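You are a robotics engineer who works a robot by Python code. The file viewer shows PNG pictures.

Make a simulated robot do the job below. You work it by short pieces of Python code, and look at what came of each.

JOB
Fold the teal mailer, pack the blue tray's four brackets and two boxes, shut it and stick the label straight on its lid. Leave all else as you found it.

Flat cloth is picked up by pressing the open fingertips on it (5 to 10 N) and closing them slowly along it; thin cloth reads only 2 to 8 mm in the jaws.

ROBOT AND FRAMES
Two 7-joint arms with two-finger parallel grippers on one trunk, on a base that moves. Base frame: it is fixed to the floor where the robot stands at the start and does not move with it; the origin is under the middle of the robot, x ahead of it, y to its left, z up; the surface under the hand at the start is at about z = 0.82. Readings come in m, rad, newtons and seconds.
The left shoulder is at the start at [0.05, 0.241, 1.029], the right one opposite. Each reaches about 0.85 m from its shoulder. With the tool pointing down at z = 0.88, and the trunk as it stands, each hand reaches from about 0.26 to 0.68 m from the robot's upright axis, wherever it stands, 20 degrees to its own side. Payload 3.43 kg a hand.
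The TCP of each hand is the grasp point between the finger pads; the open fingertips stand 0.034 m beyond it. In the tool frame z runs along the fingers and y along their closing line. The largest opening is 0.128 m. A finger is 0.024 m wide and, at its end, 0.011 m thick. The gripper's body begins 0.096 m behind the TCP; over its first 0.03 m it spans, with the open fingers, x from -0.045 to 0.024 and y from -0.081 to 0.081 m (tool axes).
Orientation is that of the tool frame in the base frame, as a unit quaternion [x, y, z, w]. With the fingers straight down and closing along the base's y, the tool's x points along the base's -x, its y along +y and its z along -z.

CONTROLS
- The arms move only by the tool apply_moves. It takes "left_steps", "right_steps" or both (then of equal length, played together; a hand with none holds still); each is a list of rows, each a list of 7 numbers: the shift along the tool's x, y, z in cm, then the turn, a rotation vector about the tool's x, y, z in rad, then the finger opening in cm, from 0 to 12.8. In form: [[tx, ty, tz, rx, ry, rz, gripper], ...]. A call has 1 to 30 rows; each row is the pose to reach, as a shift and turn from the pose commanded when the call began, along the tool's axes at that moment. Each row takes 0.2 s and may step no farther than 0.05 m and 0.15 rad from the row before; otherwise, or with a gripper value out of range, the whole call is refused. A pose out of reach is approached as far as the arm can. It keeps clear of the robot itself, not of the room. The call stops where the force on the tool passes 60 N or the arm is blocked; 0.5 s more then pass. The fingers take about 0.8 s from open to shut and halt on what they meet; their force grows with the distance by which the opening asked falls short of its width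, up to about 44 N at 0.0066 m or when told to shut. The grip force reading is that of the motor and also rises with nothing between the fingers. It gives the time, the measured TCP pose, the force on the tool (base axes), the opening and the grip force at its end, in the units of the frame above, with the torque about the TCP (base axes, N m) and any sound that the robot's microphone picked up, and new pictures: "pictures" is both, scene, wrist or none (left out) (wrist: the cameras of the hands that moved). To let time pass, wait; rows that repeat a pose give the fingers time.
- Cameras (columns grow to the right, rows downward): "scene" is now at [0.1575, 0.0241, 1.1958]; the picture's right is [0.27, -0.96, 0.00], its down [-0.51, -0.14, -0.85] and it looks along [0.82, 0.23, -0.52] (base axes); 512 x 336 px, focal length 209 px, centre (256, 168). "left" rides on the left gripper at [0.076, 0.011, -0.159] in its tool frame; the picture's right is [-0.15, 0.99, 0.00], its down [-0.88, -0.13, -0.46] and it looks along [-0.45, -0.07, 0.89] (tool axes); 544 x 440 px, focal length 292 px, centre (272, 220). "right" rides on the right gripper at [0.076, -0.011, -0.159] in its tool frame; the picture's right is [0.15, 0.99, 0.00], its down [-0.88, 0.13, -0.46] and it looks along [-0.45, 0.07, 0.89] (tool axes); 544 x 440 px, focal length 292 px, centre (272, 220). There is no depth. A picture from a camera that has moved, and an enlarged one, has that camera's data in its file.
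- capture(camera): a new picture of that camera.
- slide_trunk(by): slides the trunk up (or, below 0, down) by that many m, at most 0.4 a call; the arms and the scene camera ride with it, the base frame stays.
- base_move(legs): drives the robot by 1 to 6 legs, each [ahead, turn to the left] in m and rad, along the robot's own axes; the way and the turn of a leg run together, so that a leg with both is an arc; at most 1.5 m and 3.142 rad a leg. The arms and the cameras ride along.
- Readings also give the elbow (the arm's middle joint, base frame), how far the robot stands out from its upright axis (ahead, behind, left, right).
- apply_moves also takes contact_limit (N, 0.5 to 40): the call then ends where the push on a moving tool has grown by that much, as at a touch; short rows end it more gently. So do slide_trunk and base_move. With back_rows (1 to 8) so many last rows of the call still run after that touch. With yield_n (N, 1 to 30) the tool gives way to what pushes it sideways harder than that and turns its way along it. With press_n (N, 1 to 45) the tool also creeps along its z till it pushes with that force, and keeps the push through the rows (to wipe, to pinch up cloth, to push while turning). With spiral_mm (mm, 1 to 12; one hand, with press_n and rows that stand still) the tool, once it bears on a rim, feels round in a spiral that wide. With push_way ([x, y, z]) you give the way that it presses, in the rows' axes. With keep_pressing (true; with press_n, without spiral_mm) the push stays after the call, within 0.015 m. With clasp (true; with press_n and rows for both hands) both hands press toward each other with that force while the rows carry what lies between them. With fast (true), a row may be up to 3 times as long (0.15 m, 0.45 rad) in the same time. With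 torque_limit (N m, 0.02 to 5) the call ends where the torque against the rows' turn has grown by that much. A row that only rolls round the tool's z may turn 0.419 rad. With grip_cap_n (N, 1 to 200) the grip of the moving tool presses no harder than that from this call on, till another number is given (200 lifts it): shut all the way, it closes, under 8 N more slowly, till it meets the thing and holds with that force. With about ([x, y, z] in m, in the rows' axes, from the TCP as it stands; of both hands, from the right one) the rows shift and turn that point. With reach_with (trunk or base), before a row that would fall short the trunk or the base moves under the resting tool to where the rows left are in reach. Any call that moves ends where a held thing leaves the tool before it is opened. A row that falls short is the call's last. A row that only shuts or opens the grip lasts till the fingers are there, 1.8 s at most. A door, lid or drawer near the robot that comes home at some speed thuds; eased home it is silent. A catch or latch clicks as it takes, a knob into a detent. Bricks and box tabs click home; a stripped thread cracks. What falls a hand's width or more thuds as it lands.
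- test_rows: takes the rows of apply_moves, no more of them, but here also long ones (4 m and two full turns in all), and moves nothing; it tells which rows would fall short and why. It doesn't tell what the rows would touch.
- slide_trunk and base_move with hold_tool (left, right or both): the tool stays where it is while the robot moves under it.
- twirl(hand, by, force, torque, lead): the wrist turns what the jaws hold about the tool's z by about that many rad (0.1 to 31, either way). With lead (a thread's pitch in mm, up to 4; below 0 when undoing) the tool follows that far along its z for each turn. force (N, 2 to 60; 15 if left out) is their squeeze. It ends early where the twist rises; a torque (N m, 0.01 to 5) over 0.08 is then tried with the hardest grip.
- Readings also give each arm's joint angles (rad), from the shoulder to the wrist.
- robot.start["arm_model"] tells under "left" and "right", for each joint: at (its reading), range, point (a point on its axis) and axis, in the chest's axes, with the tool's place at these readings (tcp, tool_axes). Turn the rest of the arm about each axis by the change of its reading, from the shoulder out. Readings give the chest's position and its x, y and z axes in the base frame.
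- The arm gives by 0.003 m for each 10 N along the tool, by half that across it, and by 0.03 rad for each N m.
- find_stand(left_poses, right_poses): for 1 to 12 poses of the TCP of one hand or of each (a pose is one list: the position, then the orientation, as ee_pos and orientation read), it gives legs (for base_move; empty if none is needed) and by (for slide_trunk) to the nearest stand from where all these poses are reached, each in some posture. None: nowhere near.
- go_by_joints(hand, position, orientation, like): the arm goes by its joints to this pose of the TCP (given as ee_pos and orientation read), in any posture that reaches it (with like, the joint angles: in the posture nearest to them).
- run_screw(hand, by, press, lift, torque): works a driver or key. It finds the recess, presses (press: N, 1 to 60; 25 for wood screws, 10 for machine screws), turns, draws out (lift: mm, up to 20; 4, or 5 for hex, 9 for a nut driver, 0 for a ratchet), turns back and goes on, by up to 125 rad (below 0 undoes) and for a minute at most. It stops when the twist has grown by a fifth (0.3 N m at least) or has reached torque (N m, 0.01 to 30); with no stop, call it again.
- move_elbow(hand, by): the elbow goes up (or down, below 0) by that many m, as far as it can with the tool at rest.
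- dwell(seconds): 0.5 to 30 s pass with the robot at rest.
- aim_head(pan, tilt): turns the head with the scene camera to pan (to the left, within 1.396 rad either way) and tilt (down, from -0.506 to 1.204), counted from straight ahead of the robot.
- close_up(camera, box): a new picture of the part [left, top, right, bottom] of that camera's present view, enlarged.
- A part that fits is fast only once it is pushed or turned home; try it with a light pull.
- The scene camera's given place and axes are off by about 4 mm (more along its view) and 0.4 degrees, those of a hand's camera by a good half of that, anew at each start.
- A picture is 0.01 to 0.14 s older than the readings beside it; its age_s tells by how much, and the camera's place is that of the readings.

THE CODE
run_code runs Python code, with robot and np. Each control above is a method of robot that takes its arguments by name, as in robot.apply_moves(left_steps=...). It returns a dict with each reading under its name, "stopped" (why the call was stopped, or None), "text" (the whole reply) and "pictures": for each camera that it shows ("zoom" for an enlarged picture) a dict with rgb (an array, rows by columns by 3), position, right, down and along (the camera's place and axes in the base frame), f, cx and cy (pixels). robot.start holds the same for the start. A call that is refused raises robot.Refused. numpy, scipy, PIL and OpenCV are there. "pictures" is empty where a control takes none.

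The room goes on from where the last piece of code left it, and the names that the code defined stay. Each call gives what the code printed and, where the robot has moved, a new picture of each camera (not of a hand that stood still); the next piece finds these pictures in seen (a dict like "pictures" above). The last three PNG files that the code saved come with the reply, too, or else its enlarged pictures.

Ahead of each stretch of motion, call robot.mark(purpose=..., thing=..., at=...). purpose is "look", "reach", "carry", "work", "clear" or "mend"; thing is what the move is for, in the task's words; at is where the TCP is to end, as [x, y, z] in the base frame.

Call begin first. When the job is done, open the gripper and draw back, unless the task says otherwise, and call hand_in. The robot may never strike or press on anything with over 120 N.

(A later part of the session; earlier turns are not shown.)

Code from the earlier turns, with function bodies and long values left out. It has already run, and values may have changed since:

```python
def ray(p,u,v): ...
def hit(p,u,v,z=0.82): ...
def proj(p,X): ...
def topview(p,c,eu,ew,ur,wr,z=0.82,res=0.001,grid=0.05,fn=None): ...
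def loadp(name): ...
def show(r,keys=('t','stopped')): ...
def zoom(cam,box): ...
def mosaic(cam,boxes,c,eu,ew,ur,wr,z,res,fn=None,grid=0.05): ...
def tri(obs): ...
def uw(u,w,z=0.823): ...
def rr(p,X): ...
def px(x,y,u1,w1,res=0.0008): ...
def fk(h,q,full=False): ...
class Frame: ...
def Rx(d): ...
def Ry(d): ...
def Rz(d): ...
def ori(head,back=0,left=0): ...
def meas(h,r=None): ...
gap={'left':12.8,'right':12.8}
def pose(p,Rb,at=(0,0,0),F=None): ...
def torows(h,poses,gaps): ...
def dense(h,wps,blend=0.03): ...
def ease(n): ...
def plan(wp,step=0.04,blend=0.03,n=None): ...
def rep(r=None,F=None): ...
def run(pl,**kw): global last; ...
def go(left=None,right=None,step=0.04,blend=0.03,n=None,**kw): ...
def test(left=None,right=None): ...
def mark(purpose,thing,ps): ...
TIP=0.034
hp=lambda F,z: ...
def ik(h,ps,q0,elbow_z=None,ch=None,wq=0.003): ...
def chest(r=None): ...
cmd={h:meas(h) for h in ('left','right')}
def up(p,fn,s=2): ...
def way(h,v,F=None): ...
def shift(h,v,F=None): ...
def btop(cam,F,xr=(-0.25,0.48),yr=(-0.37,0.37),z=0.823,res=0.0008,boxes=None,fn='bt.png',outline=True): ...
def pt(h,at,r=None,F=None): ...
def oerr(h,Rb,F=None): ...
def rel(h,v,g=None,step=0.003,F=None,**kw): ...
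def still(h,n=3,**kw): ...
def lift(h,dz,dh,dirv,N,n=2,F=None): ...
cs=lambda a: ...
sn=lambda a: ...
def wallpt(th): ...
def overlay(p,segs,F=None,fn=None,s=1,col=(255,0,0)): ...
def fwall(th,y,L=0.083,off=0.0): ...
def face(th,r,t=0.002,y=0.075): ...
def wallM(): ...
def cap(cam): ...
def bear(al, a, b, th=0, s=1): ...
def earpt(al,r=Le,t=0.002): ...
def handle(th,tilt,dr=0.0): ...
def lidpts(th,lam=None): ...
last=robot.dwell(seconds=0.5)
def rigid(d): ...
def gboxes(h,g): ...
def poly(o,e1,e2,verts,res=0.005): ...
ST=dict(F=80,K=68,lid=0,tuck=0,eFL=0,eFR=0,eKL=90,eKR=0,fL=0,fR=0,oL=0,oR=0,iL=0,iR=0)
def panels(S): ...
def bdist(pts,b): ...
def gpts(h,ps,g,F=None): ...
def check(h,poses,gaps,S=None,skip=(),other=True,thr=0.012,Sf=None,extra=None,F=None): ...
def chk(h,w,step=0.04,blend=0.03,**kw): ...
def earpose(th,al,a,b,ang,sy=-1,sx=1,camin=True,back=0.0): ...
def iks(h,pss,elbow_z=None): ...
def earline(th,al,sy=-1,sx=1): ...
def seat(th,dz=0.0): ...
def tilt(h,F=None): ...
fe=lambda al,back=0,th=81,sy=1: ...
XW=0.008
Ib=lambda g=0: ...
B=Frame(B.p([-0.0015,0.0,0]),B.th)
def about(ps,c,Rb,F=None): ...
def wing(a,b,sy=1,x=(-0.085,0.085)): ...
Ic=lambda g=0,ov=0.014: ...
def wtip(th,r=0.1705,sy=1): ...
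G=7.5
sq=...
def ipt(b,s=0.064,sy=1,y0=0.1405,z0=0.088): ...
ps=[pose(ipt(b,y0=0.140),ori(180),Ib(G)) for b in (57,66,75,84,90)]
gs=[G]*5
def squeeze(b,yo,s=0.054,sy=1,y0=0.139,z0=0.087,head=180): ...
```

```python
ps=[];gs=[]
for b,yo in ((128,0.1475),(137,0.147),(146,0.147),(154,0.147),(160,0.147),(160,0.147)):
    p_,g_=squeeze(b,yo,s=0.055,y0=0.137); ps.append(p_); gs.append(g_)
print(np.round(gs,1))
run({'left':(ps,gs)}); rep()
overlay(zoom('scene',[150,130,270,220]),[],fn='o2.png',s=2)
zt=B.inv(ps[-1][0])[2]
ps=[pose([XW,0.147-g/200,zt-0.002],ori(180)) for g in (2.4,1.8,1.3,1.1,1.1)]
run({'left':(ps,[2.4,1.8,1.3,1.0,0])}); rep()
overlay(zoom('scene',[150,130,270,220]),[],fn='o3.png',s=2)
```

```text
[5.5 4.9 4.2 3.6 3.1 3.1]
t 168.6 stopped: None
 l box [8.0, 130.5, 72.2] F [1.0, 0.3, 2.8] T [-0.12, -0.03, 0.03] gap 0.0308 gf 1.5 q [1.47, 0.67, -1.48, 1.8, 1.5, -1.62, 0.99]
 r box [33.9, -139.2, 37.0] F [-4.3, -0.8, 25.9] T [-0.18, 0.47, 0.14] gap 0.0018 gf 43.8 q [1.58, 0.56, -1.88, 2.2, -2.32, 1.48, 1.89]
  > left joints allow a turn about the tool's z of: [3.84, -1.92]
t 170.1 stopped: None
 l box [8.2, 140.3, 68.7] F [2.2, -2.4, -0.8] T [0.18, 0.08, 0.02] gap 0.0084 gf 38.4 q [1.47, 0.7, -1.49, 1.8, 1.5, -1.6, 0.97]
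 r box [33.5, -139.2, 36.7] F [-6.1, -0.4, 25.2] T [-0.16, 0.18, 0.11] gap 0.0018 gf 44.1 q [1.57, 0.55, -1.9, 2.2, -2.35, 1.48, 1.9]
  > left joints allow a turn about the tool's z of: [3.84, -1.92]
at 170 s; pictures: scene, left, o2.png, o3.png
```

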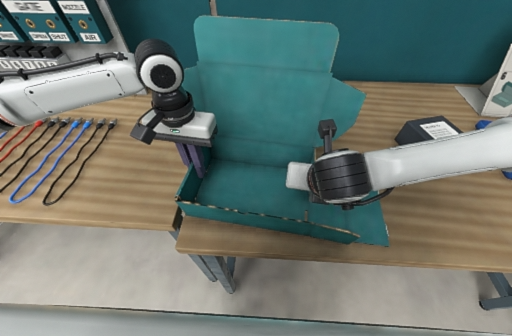

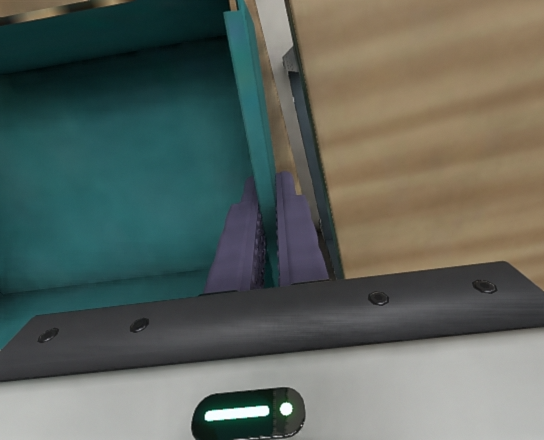

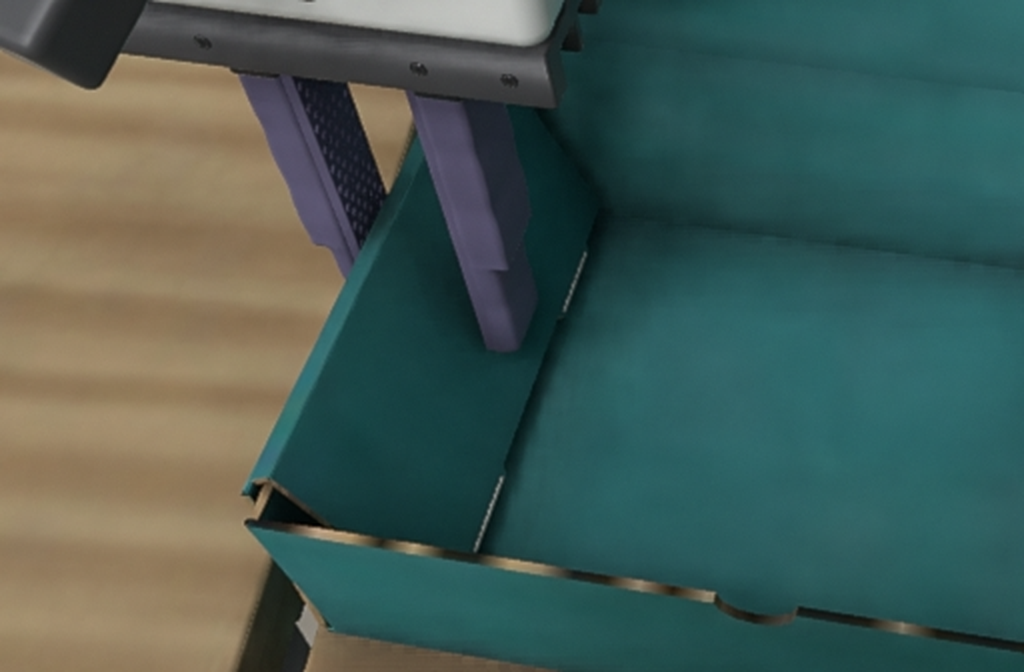

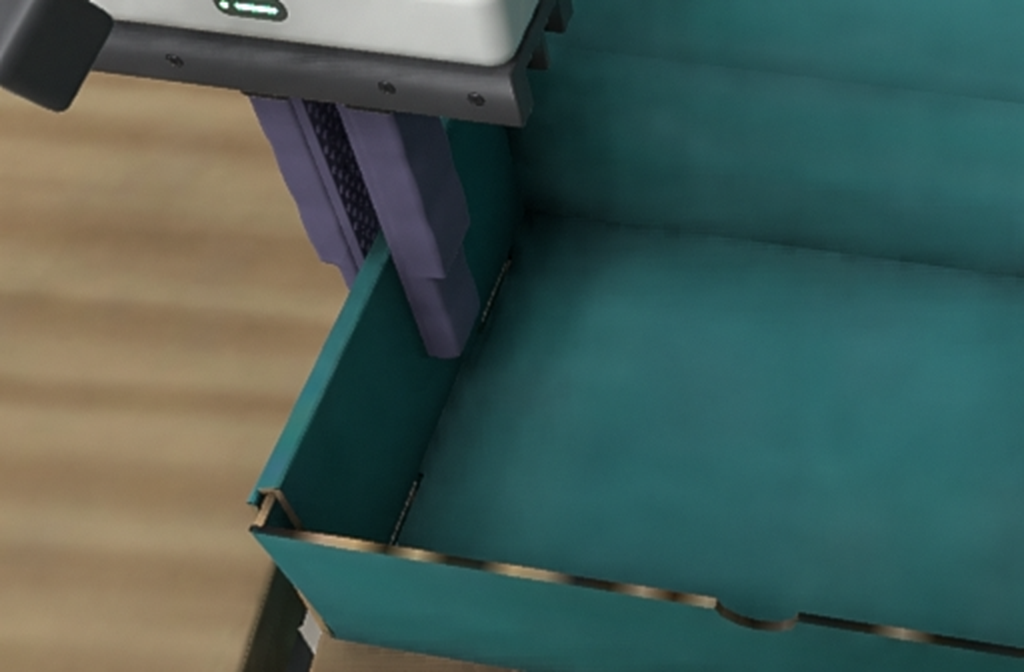

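```python
print(last['text']); print(last.keys())
up(zoom('scene',[170,185,215,215]),'z1.png',2)
up(zoom('scene',[190,145,235,175]),'z2.png',2)
up(zoom('left',[190,0,300,90]),'z3.png',2)
```

```text
t: 170.1
left_ee_pos: [0.8501, 0.466, 0.8887]
left_orientation: [0.253, 0.968, 0.0, 0.001]
left_force: [0.7, -3.2, -0.8]
left_torque: [0.19, -0.02, 0.02]
left_finger_gap: 0.0084
left_grip_force: 38.4
left_joint angles: [1.466, 0.698, -1.489, 1.801, 1.496, -1.602, 0.974]
left_elbow: [0.8071, 0.7602, 1.1153]
right_ee_pos: [0.7347, 0.2102, 0.8567]
right_orientation: [0.925, -0.241, 0.284, 0.073]
right_force: [-5.5, 2.6, 25.2]
right_still pressing with: 26
right_torque: [-0.05, 0.23, 0.11]
right_finger_gap: 0.0018
right_grip_force: 44.1
right_joint angles: [1.567, 0.552, -1.897, 2.203, -2.353, 1.477, 1.904]
right_elbow: [0.5228, 0.0013, 1.1332]
left joints allow a turn about the tool's z of: [3.84, -1.92]
trunk travel left (down, up): [-0.31, 0.091]
robot x, y, heading: [0.3673, 0.4843, -0.384]
stands out: [0.499, 0.28, 0.487, 0.452]
chest position: [0.3668, 0.4828, 1.1407]
chest axes: [[0.9263, -0.3768, 0.0021], [0.3768, 0.9263, -0.0003], [-0.0018, 0.0011, 1.0]]
head pan, tilt: [0.049, 0.901]
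dict_keys(['stopped', 'text', 't', 'left_ee_pos', 'left_orientation', 'left_force', 'left_torque', 'left_finger_gap', 'left_grip_force', 'left_joint angles', 'left_elbow', 'right_ee_pos', 'right_orientation', 'right_force', 'right_still pressing with', 'right_torque', 'right_finger_gap', 'right_grip_force', 'right_joint angles', 'right_elbow', "left joints allow a turn about the tool's z of", 'trunk travel left (down, up)', 'robot x, y, heading', 'stands out', 'chest position', 'chest axes', 'head pan, tilt', 'pictures'])
at 170 s; pictures: z1.png, z2.png, z3.png
```

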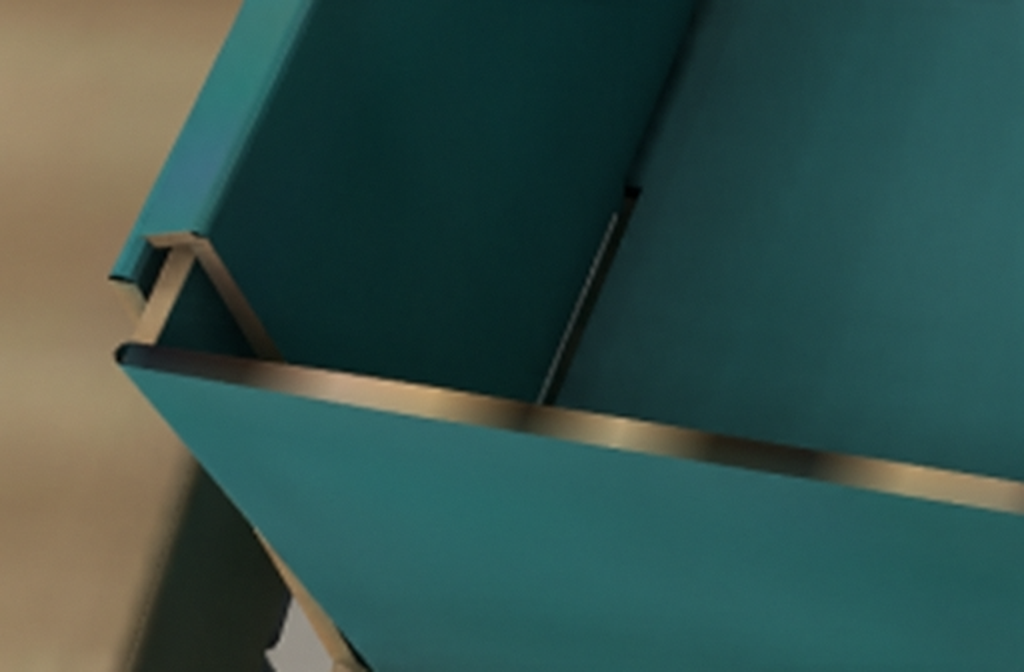

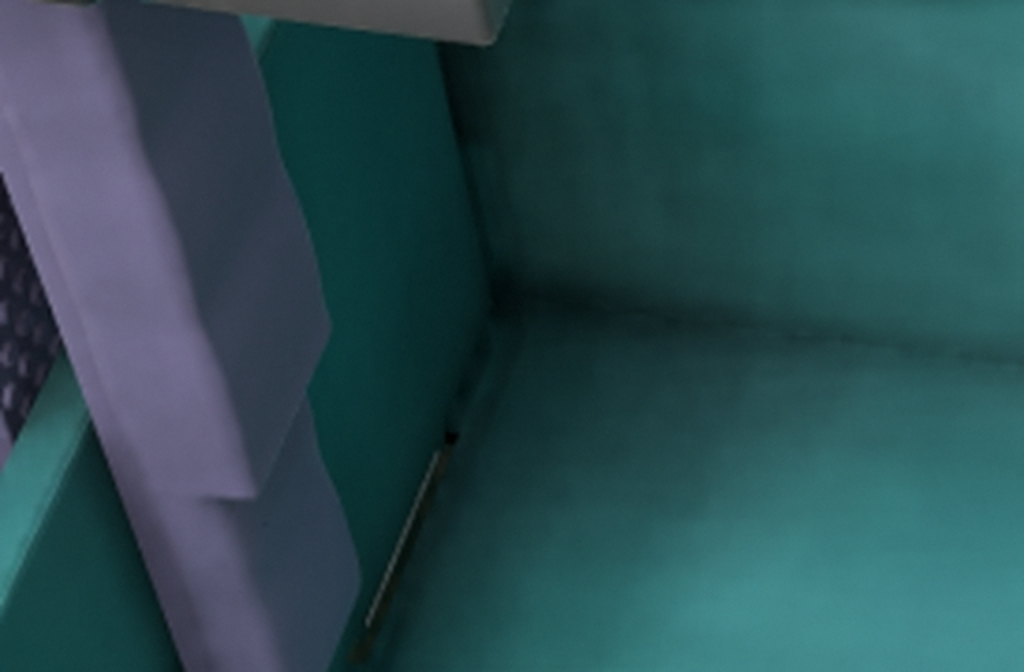

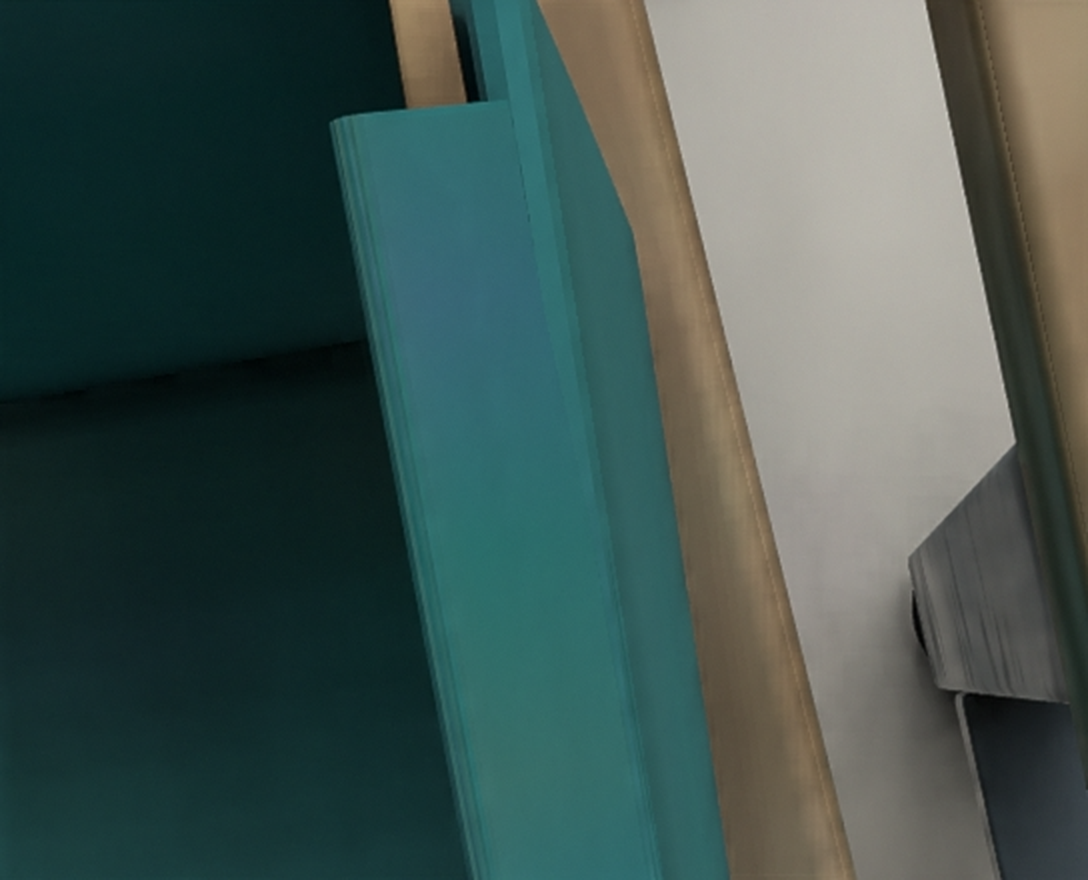

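```python
ps=[shift('left',[0,0.0005,-0.002*k]) for k in range(1,8)]
mark('work','left inner wall of the teal mailer',ps[-1])
run({'left':(ps,[0]*len(ps))},grip_cap_n=30); rep()
print([k for k in last if 'sound' in k or 'hear' in k])
up(zoom('scene',[170,185,215,215]),'z1.png',2)
up(zoom('scene',[190,145,235,175]),'z2.png',2)
```

```text
t 171.7 stopped: None
 l box [8.9, 141.0, 68.7] F [-3.7, -1.2, 25.7] T [0.14, 0.25, 0.04] gap 0.0085 gf 26.6 q [1.46, 0.7, -1.48, 1.79, 1.49, -1.6, 0.96]
 r box [33.5, -139.2, 36.7] F [-2.3, 1.7, 23.4] T [-0.26, 0.16, 0.06] gap 0.0018 gf 43.8 q [1.57, 0.55, -1.9, 2.2, -2.35, 1.48, 1.9]
  > left joints allow a turn about the tool's z of: [3.84, -2.094]
[]
at 172 s; pictures: scene, z1.png, z2.png
```

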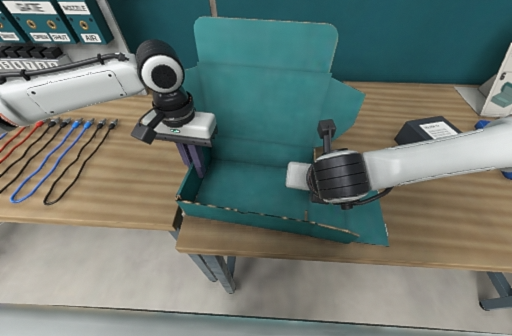

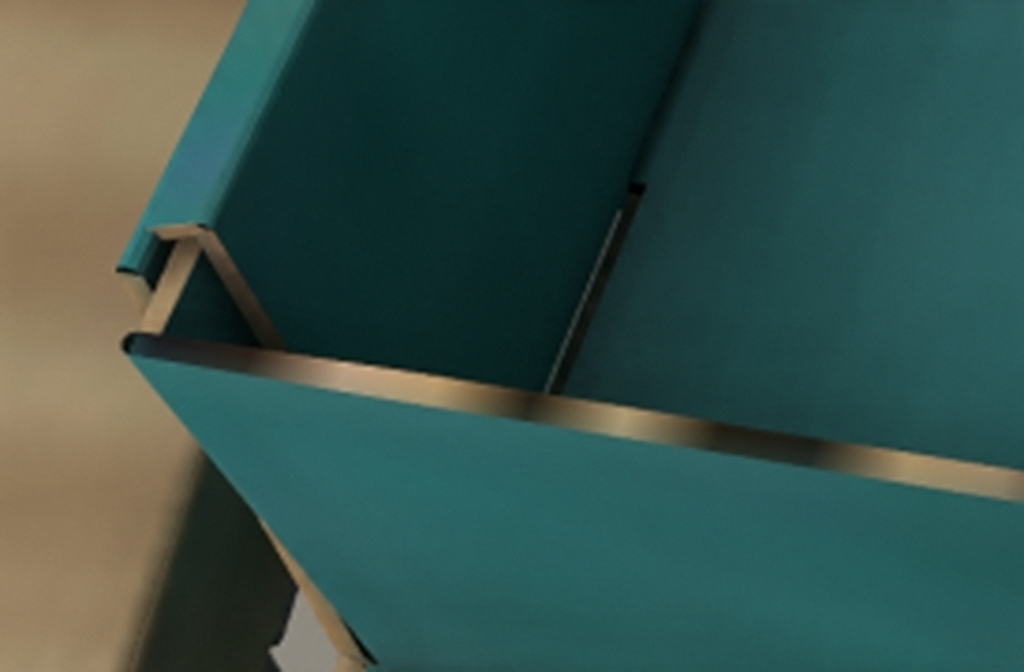

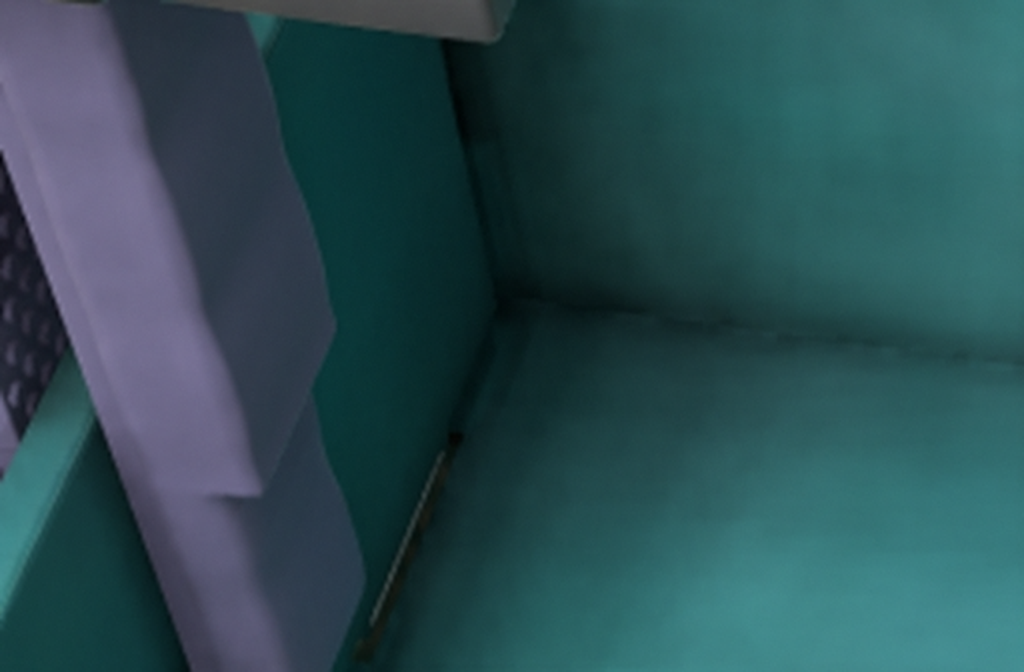

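```python
ps=[shift('left',[0,0,-0.0005*k]) for k in range(1,6)]
run({'left':(ps,[0]*len(ps))},grip_cap_n=13); rep()
up(zoom('scene',[170,185,215,215]),'z1.png',2)
```

```text
t 173.0 stopped: None
 l box [9.3, 139.6, 62.8] F [-2.3, -1.6, 17.6] T [0.14, -0.0, 0.05] gap 0.0090 gf 15.1 q [1.45, 0.7, -1.49, 1.79, 1.48, -1.59, 0.96]
 r box [33.5, -139.2, 36.8] F [-4.0, 0.2, 26.2] T [-0.27, 0.15, 0.07] gap 0.0018 gf 44.3 q [1.57, 0.55, -1.9, 2.2, -2.35, 1.48, 1.9]
  > left joints allow a turn about the tool's z of: [3.84, -2.094]
at 173 s; pictures: scene, left, z1.png
```

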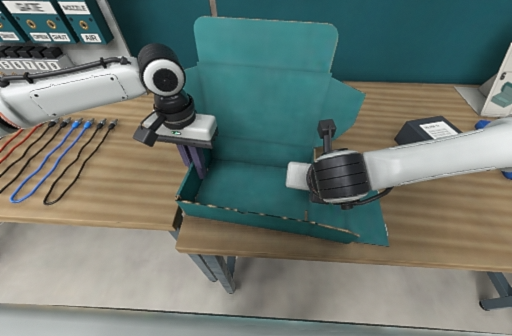

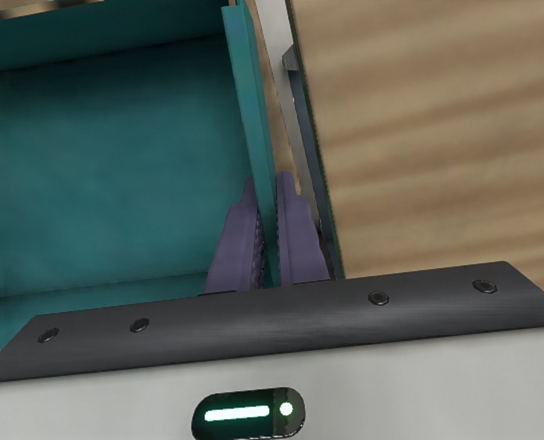

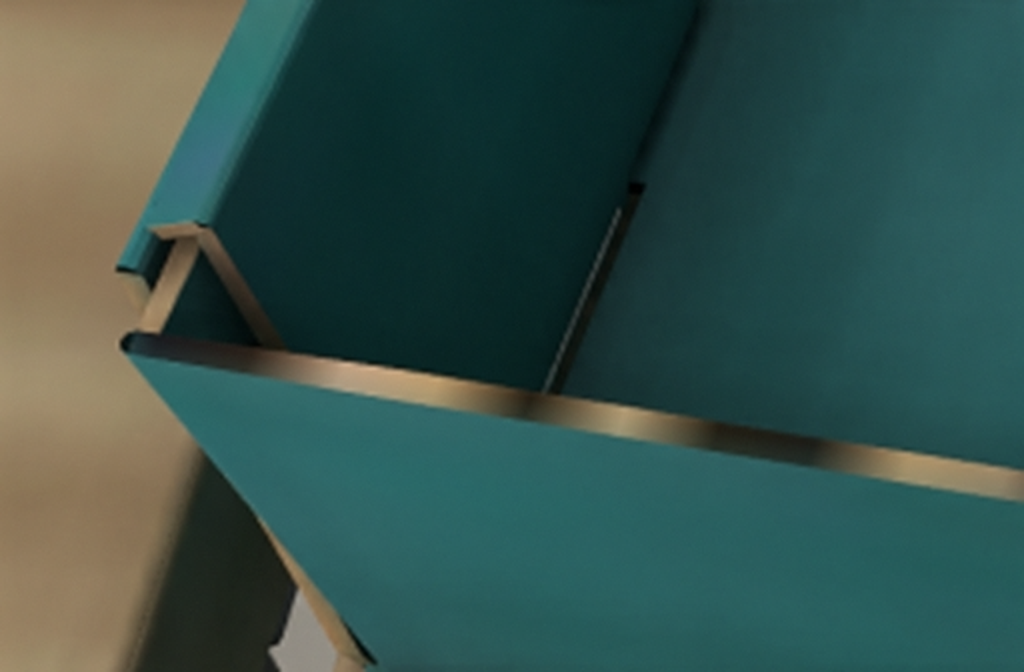

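```python
ST.update(oL=90,iL=180,eFL=90,F=82,K=85)
cmd['left']=(meas('left')[0]+B.v([0,0,-0.010]),cmd['left'][1])
oP=ori(90,left=-55); Lo=(-0.012,0,TIP)
XP=-0.033
pR,RR=cmd['right']
out=(pR-RR[:,2]*0.085+B.v([0,0,0.012]),RR)
w=[(out,2.5),(pose([-0.03,-0.07,0.155],ori(45,back=12,left=-25)),1),(pose([XP,0.10,0.122],oP,Lo),0),(pose([XP,0.139,0.104],oP,Lo),0)]
gap['right']=2.5
save=cmd['left']; cmd['left']=meas('left'); chk('right',w,skip=('eKR',),thr=0.02); check('right',[pose([XP,0.139,0.088],oP,Lo)],[0],thr=0.03); cmd['left']=save
iks('right',[x[0] for x in w])
```

```text
right 37 rows; near: {'oR/f+': (0.01, 0), 'table/': (0.0114, 0), 'other/f+': (0.0018, 30), 'other/f-': (0.0143, 29), 'other/F+': (-0.0022, 31), 'other/F-': (0.0151, 30), 'other/body': (0.005, 36), 'eFL/f+': (0.0186, 36), 'eFL/f-': (0.0172, 36), 'oL/f+': (0.0188, 36), 'oL/f-': (0.0188, 36), 'iL/f+': (0.017, 36), 'iL/f-': (0.017, 36)}
right 1 rows; near: {'eFL/f+': (0.0036, 0), 'eFL/f-': (0.0019, 0), 'oL/f+': (0.0057, 0), 'oL/f-': (0.0057, 0), 'iL/f+': (0.0011, 0), 'iL/f-': (0.0011, 0), 'other/f+': (0.0191, 0), 'other/F+': (-0.0009, 0), 'other/F-': (0.0161, 0), 'other/body': (0.0049, 0), 'other/cam': (0.0289, 0)}
   [ 1.72  0.54 -1.73  2.37 -2.07  1.64  1.96] 0.0 0.0 [ 0.32 -0.38  0.04]
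   [ 1.64  0.7  -1.49  2.23 -1.71  1.23  0.96] 0.0 0.0 [ 0.3  -0.42  0.02]
   [ 1.38  0.51 -1.48  1.97 -1.73  0.67  0.01] 0.0 0.0 [ 0.33 -0.37 -0.05]
   [ 1.36  0.38 -1.51  1.86 -1.81  0.65  0.05] 0.0 0.0 [ 0.34 -0.34 -0.06]
at 173 s; pictures: none, as the robot has not moved
```

```python
oP=ori(90,left=-63); XP=-0.052
w=[(out,2.5),(pose([-0.045,-0.09,0.155],ori(50,back=12,left=-35)),1),(pose([XP-0.005,0.08,0.112],oP,Lo),0),(pose([XP,0.139,0.101],oP,Lo),0)]
save=cmd['left']; cmd['left']=meas('left'); chk('right',w,skip=('eKR',),thr=0.02); check('right',[pose([XP,0.139,0.088],oP,Lo)],[0],thr=0.03); cmd['left']=save
iks('right',[x[0] for x in w])
```

```text
right 39 rows; near: {'oR/f+': (0.0098, 0), 'table/': (0.0112, 0), 'other/F+': (0.0181, 38), 'eFL/f+': (0.0142, 38), 'eFL/f-': (0.0149, 38), 'iL/f+': (0.014, 38), 'iL/f-': (0.014, 38), 'oL/f+': (0.016, 38), 'oL/f-': (0.016, 38), 'other/body': (0.0182, 38)}
right 1 rows; near: {'eFL/f+': (0.0019, 0), 'eFL/f-': (0.0024, 0), 'oL/f+': (0.0058, 0), 'oL/f-': (0.0058, 0), 'iL/f+': (0.0011, 0), 'iL/f-': (0.0011, 0), 'other/F+': (0.0183, 0), 'other/body': (0.018, 0)}
   [ 1.72  0.54 -1.73  2.37 -2.07  1.64  1.96] 0.0 0.0 [ 0.32 -0.38  0.04]
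   [ 1.62  0.91 -1.54  2.37 -1.75  1.01  0.85] 0.0 0.0 [ 0.25 -0.47  0.01]
   [ 1.42  0.65 -1.68  2.11 -1.86  0.37  0.1 ] 0.0 0.0 [ 0.31 -0.41 -0.04]
   [ 1.36  0.45 -1.64  1.95 -1.98  0.41  0.2 ] 0.0 0.0 [ 0.33 -0.36 -0.06]
at 173 s; pictures: none, as the robot has not moved
```

```python
cmd['right']=meas('right')
mark('reach','left inner wall of the teal mailer',pose([XP,0.139,0.088],oP,Lo))
run({'right':([shift('right',[0,0,0.003]),shift('right',[0,0,0.008])],[2.5,2.5])}); cmd['right']=meas('right')
go(right=w,blend=0.025)
print(pt('right',Lo))
rimx=[[[x,y,0.088] for x in (-0.088,0.0)] for y in (0.1355,0.1455)]
overlay(cap('right'),rimx,fn='o1.png',s=2)
overlay(zoom('scene',[150,150,250,216]),rimx,fn='o2.png',s=2)
```

```text
t 179.0 stopped: None
 l box [9.7, 141.0, 60.7] F [-3.9, -1.0, 16.5] T [0.09, 0.02, 0.0] gap 0.0088 gf 15.1 q [1.45, 0.7, -1.49, 1.79, 1.48, -1.59, 0.96]
 r box [-49.8, 113.5, 119.5] F [0.6, -0.1, 0.6] T [0.05, -0.01, -0.02] gap 0.0002 gf 34.2 q [1.4, 0.44, -1.7, 1.94, -1.99, 0.34, 0.23]
  > right joints allow a turn about the tool's z of: [3.491, -4.363]
[-50.1 138.4  93.4]
at 179 s; pictures: scene, right, o1.png, o2.png
```

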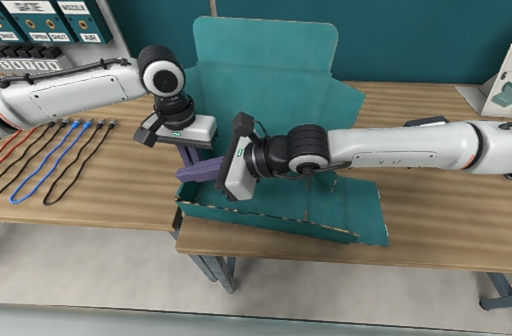

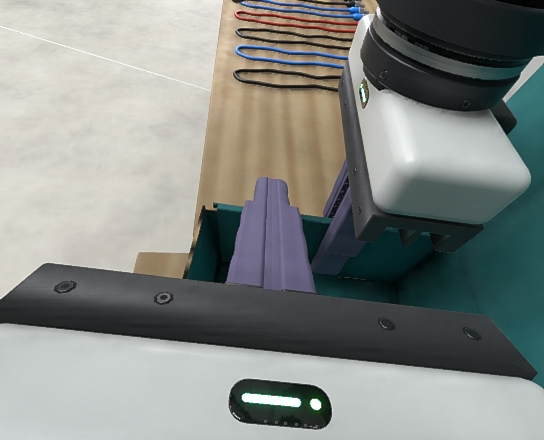

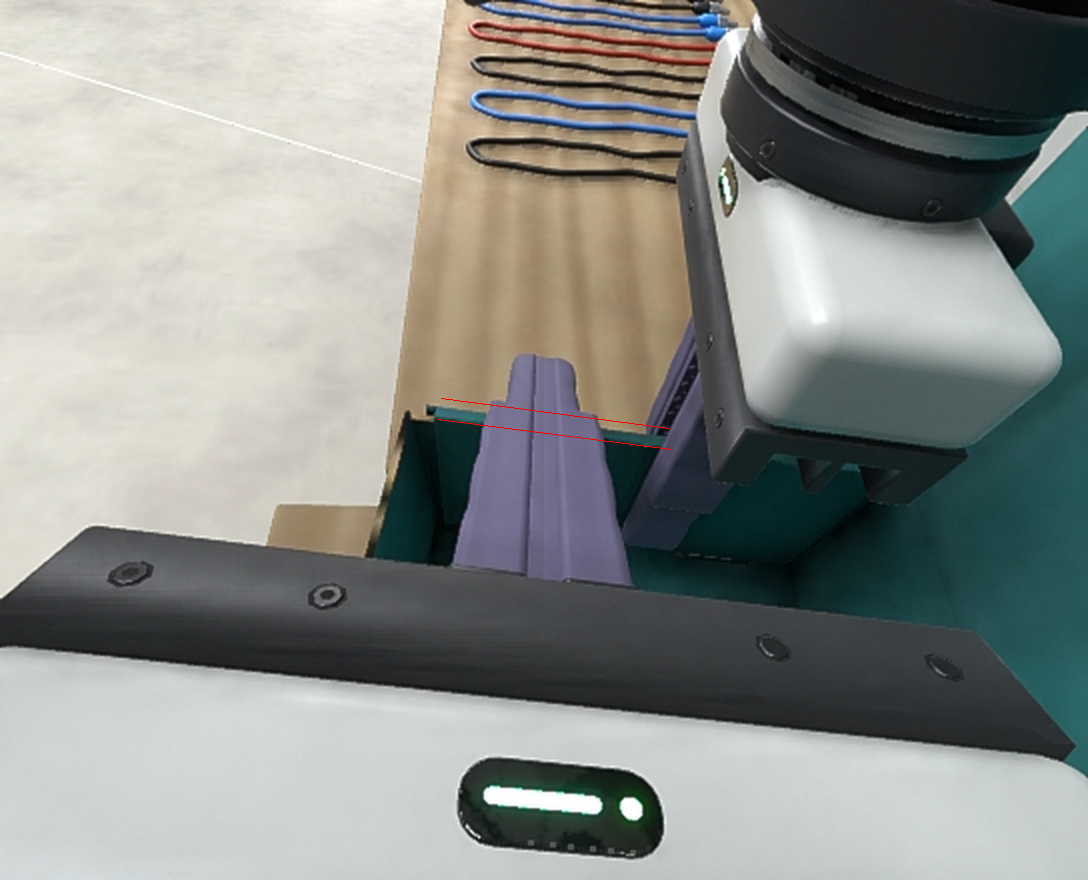

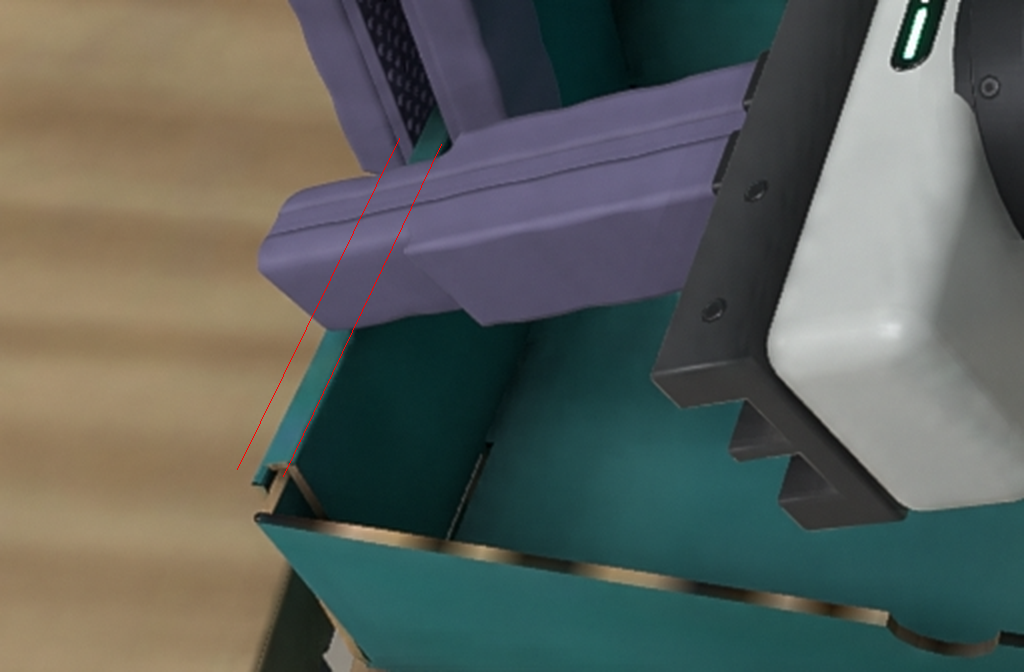

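```python
mark('work','left inner wall of the teal mailer',pose([XP,0.1385,0.085],oP,Lo))
cmd['right']=meas('right')
rel('right',[0,0.0005,-0.012],step=0.002,contact_limit=4); print(pt('right',Lo))
still('right',8,press_n=28,push_way=way('right',[0,0,-1])); rep(); print(pt('right',Lo))
print([k for k in last if 'sound' in k or 'hear' in k])
up(zoom('scene',[170,185,215,215]),'z1.png',2)
up(zoom('right',[310,240,410,310]),'z2.png',2)
```

```text
t 180.9 stopped: stopped in row 7 (right hand): the force on the tool changed by as much as was asked; the commanded pose now lies on the row's line, as far along as the tool got
 l box [10.8, 140.7, 62.2] F [-0.8, -0.6, 1.7] T [0.0, 0.08, 0.01] gap 0.0088 gf 13.9 q [1.45, 0.7, -1.49, 1.79, 1.48, -1.6, 0.97]
 r box [-49.3, 116.2, 113.6] F [-0.2, 0.7, 2.1] T [0.07, -0.03, 0.02] gap 0.0002 gf 34.2 q [1.4, 0.44, -1.71, 1.93, -2.0, 0.33, 0.24]
  > right joints allow a turn about the tool's z of: [3.491, -4.189]
  > stopped in row 7 (right hand): the force on the tool changed by as much as was asked; the commanded pose now lies on the row's line, as far along as the tool got
[-49.6 141.2  87.6]
t 182.7 stopped: None
 l box [10.8, 140.6, 62.2] F [2.8, 1.1, 1.3] T [0.06, 0.08, -0.01] gap 0.0088 gf 14.5 q [1.45, 0.69, -1.49, 1.79, 1.48, -1.6, 0.96]
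 r box [-49.5, 118.2, 110.7] F [-0.1, 2.4, 28.4] T [0.68, 0.0, -0.01] gap 0.0002 gf 34.0 q [1.35, 0.44, -1.71, 1.92, -2.03, 0.28, 0.22]
  > right joints allow a turn about the tool's z of: [3.491, -4.189]
[-49.7 144.4  85.9]
[]
at 183 s; pictures: scene, right, z1.png, z2.png
```

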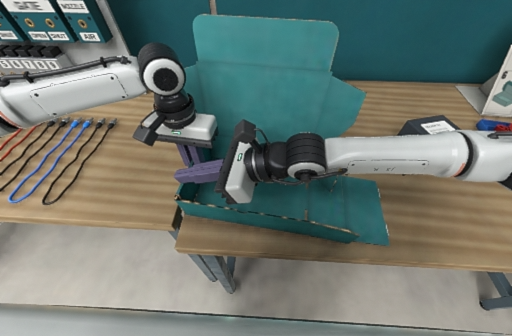

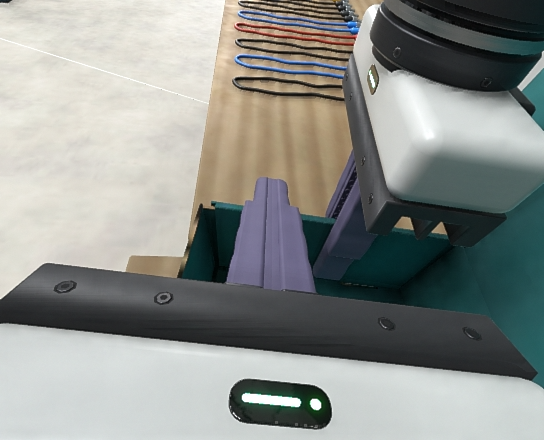

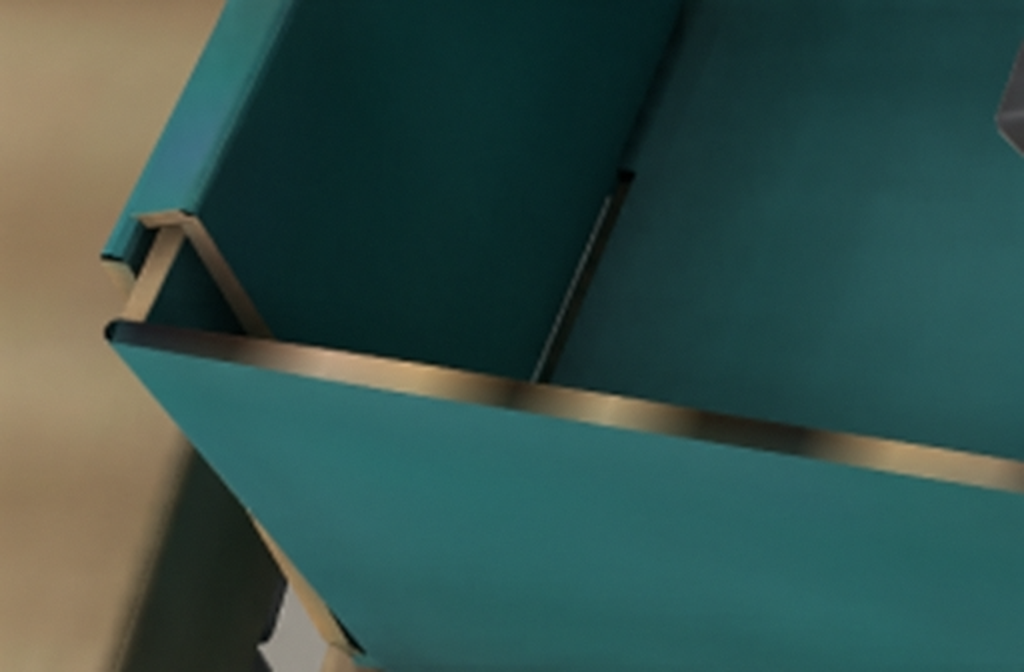

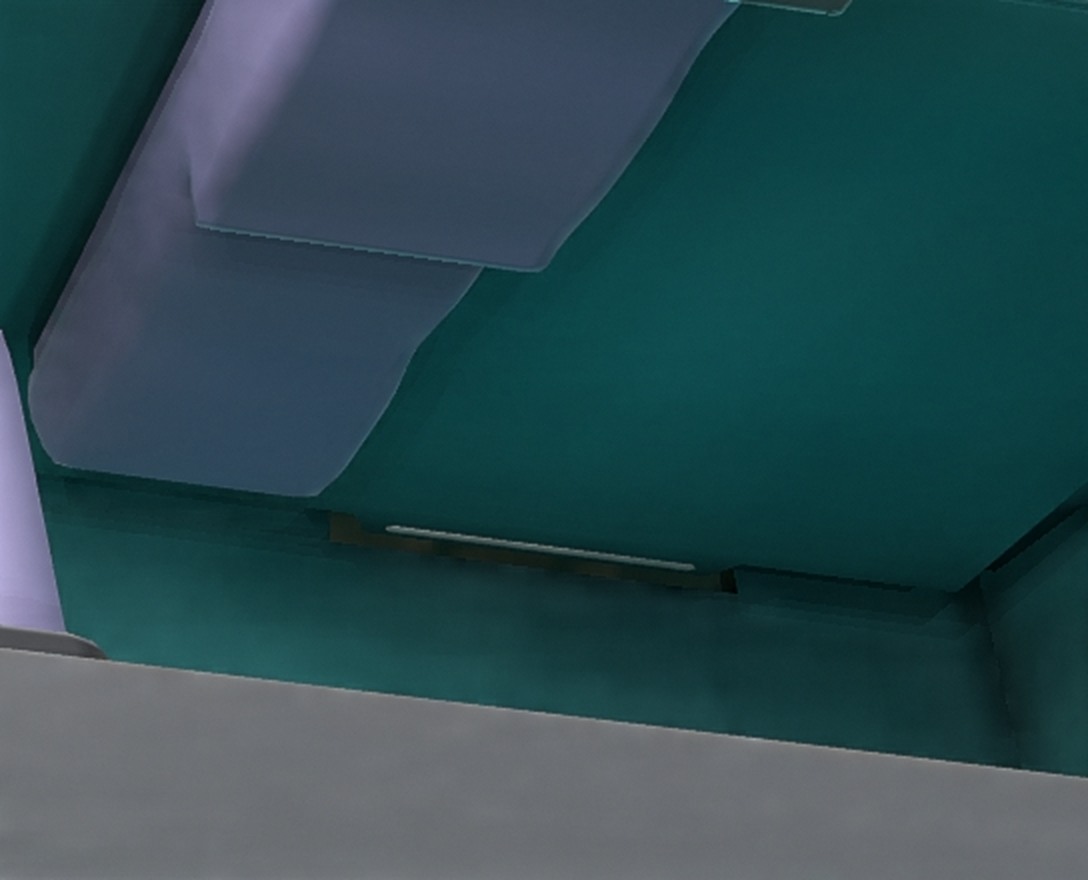

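```python
cmd['right']=meas('right')
rel('right',[0,-0.002,0.013],step=0.007); print(pt('right',Lo))
cmd['left']=meas('left')
still('left',5,grip_cap_n=4); rep()
up(zoom('right',[310,240,410,310]),'z2.png',2)
up(zoom('scene',[170,185,215,215]),'z1.png',2)
```

```text
t 183.4 stopped: None
 l box [10.2, 139.6, 61.2] F [0.6, -3.0, 2.9] T [0.22, 0.09, 0.08] gap 0.0088 gf 13.6 q [1.45, 0.69, -1.49, 1.79, 1.48, -1.6, 0.97]
 r box [-49.6, 117.8, 110.8] F [0.5, 7.5, 9.5] T [0.37, 0.02, 0.06] gap 0.0002 gf 34.8 q [1.37, 0.44, -1.7, 1.93, -2.02, 0.32, 0.22]
  > right joints allow a turn about the tool's z of: [3.491, -4.189]
[-49.9 143.3  85.3]
t 184.5 stopped: None
 l box [10.2, 139.6, 61.2] F [-0.5, -4.3, 2.1] T [0.08, 0.01, 0.05] gap 0.0092 gf 5.0 q [1.45, 0.69, -1.49, 1.79, 1.48, -1.6, 0.97]
 r box [-49.6, 117.8, 110.9] F [0.3, 8.1, 9.1] T [0.36, -0.01, 0.0] gap 0.0002 gf 33.9 q [1.37, 0.44, -1.7, 1.93, -2.02, 0.32, 0.22]
  > left joints allow a turn about the tool's z of: [3.84, -2.094]
at 185 s; pictures: scene, z2.png, z1.png
```

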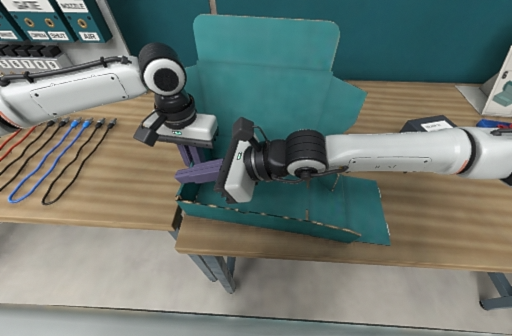

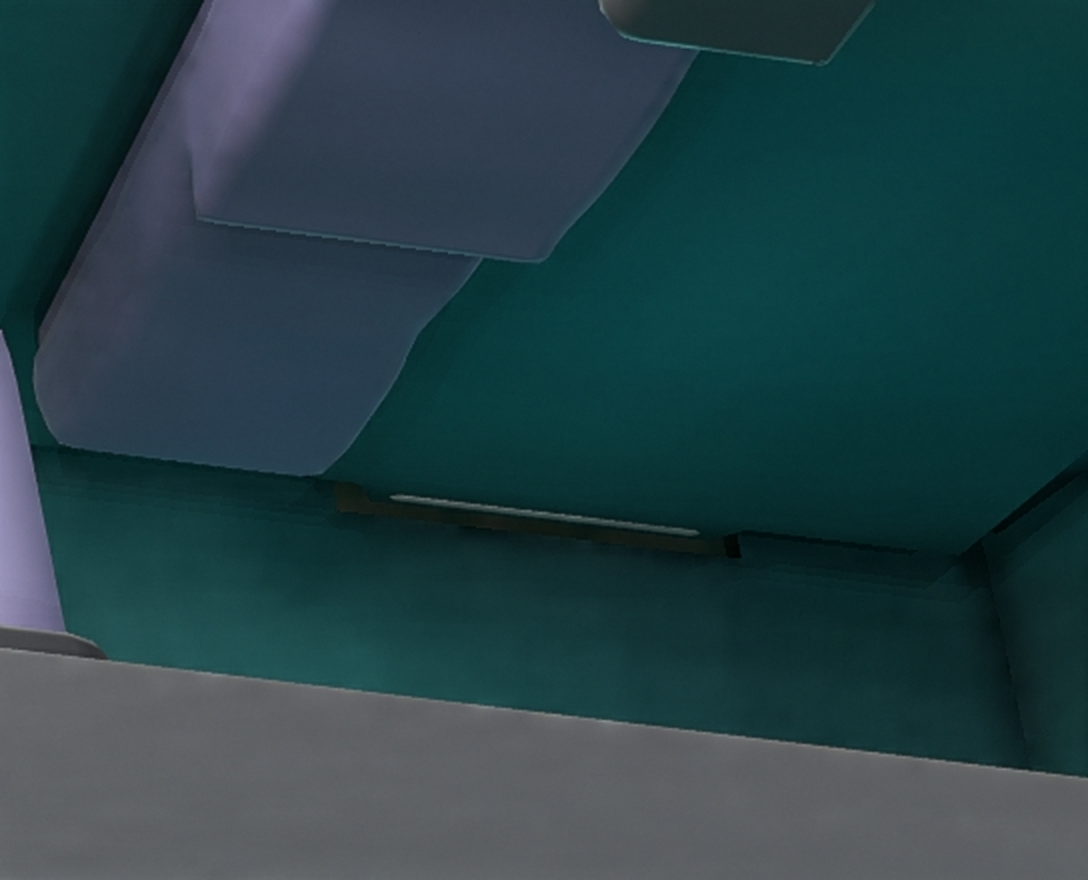

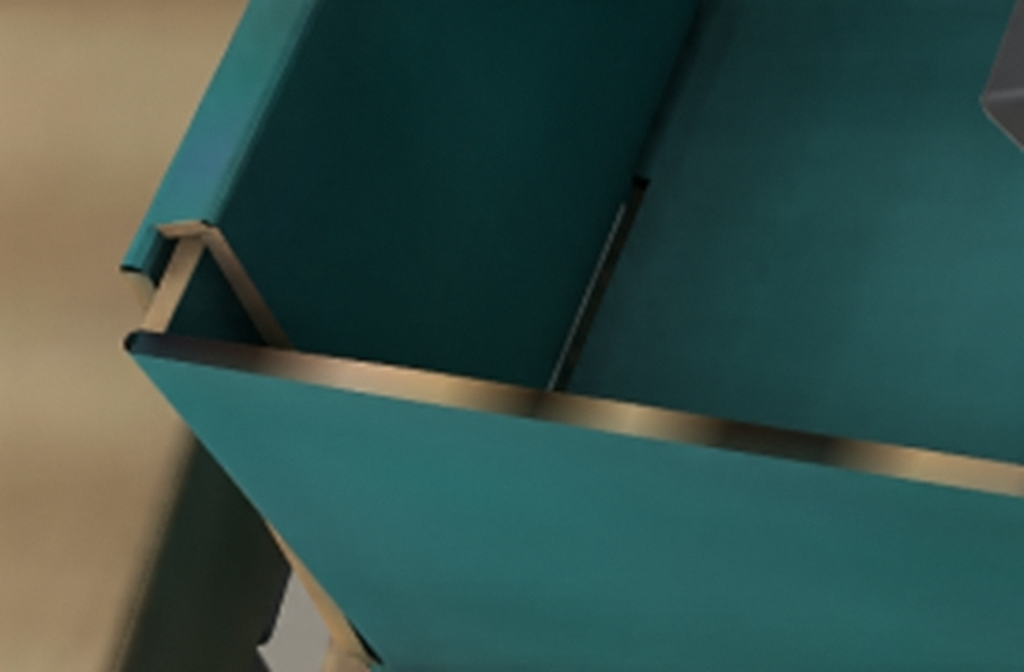

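```python
KN=set(robot.start.keys())|{'left_still pressing with','right_still pressing with',"left joints allow a turn about the tool's z of","right joints allow a turn about the tool's z of"}
def rep(r=None,F=None):
    r=r or last; F=F or B
    print('t',r.get('t'),'stopped:',r.get('stopped'))
    for h in ('left','right'):
        if h+'_ee_pos' not in r: continue
        p,Rm=meas(h,r)
        print(' %s box %s F %s T %s gap %.4f gf %.1f q %s'%(h[0],(F.inv(p)*1000).round(1).tolist(),F.iv(r[h+'_force']).round(1).tolist(),F.iv(r[h+'_torque']).round(2).tolist(),r[h+'_finger_gap'],r[h+'_grip_force'],np.round(r[h+'_joint angles'],2).tolist()))
_run=run
def run(pl,**kw):
    r=_run(pl,**kw)
    ex={k:v for k,v in r.items() if k not in KN}
    if ex: print('  EXTRA',r['t'],ex)
    return r
mark('work','left inner wall of the teal mailer',pose([XP,0.138,0.086],oP,Lo))
rel('right',[0,0.001,0.009],step=0.005); cmd['right']=meas('right'); print(pt('right',Lo))
c=pt('right',Lo)/1000
rel('right',[0,0.1375-c[1],0.0905-c[2]],step=0.003); print(pt('right',Lo))
still('right',7,press_n=4,push_way=way('right',[0,0,-1]),keep_pressing=True); rep(); print(pt('right',Lo))
up(zoom('scene',[170,185,215,215]),'z1.png',2)
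up(zoom('right',[310,240,410,310]),'z2.png',2)
```

```text
t 185.9 stopped: None
 l box [10.1, 141.3, 60.7] F [0.4, -0.8, 2.7] T [0.01, 0.0, -0.04] gap 0.0092 gf 5.5 q [1.45, 0.7, -1.49, 1.79, 1.48, -1.6, 0.97]
 r box [-50.2, 115.0, 115.3] F [-0.5, 0.4, -0.3] T [-0.0, -0.04, 0.03] gap 0.0002 gf 34.7 q [1.4, 0.44, -1.7, 1.94, -1.99, 0.35, 0.22]
[-50.5 139.8  89.2]
t 186.4 stopped: None
 l box [10.1, 141.3, 60.7] F [0.1, 0.8, 2.3] T [0.04, 0.03, 0.0] gap 0.0092 gf 5.7 q [1.45, 0.7, -1.49, 1.79, 1.48, -1.6, 0.97]
 r box [-50.6, 113.6, 116.9] F [-0.6, 0.6, -0.6] T [-0.03, 0.04, 0.01] gap 0.0002 gf 33.7 q [1.4, 0.45, -1.7, 1.95, -1.98, 0.35, 0.22]
[-50.9 138.5  90.8]
  EXTRA 188.0 {'left_mean force': [0.67, -0.18, 2.66], 'right_mean force': [-0.3, -0.95, 2.4]}
t 188.0 stopped: None
 l box [10.1, 141.3, 60.7] F [1.9, 0.4, 2.7] T [-0.05, 0.01, -0.05] gap 0.0092 gf 5.6 q [1.45, 0.7, -1.49, 1.79, 1.48, -1.6, 0.97]
 r box [-51.3, 112.9, 113.8] F [0.5, -1.3, 4.2] T [0.06, -0.03, 0.03] gap 0.0002 gf 34.0 q [1.38, 0.45, -1.7, 1.94, -2.0, 0.34, 0.22]
[-51.6 138.   87.9]
at 188 s; pictures: scene, right, z1.png, z2.png
```

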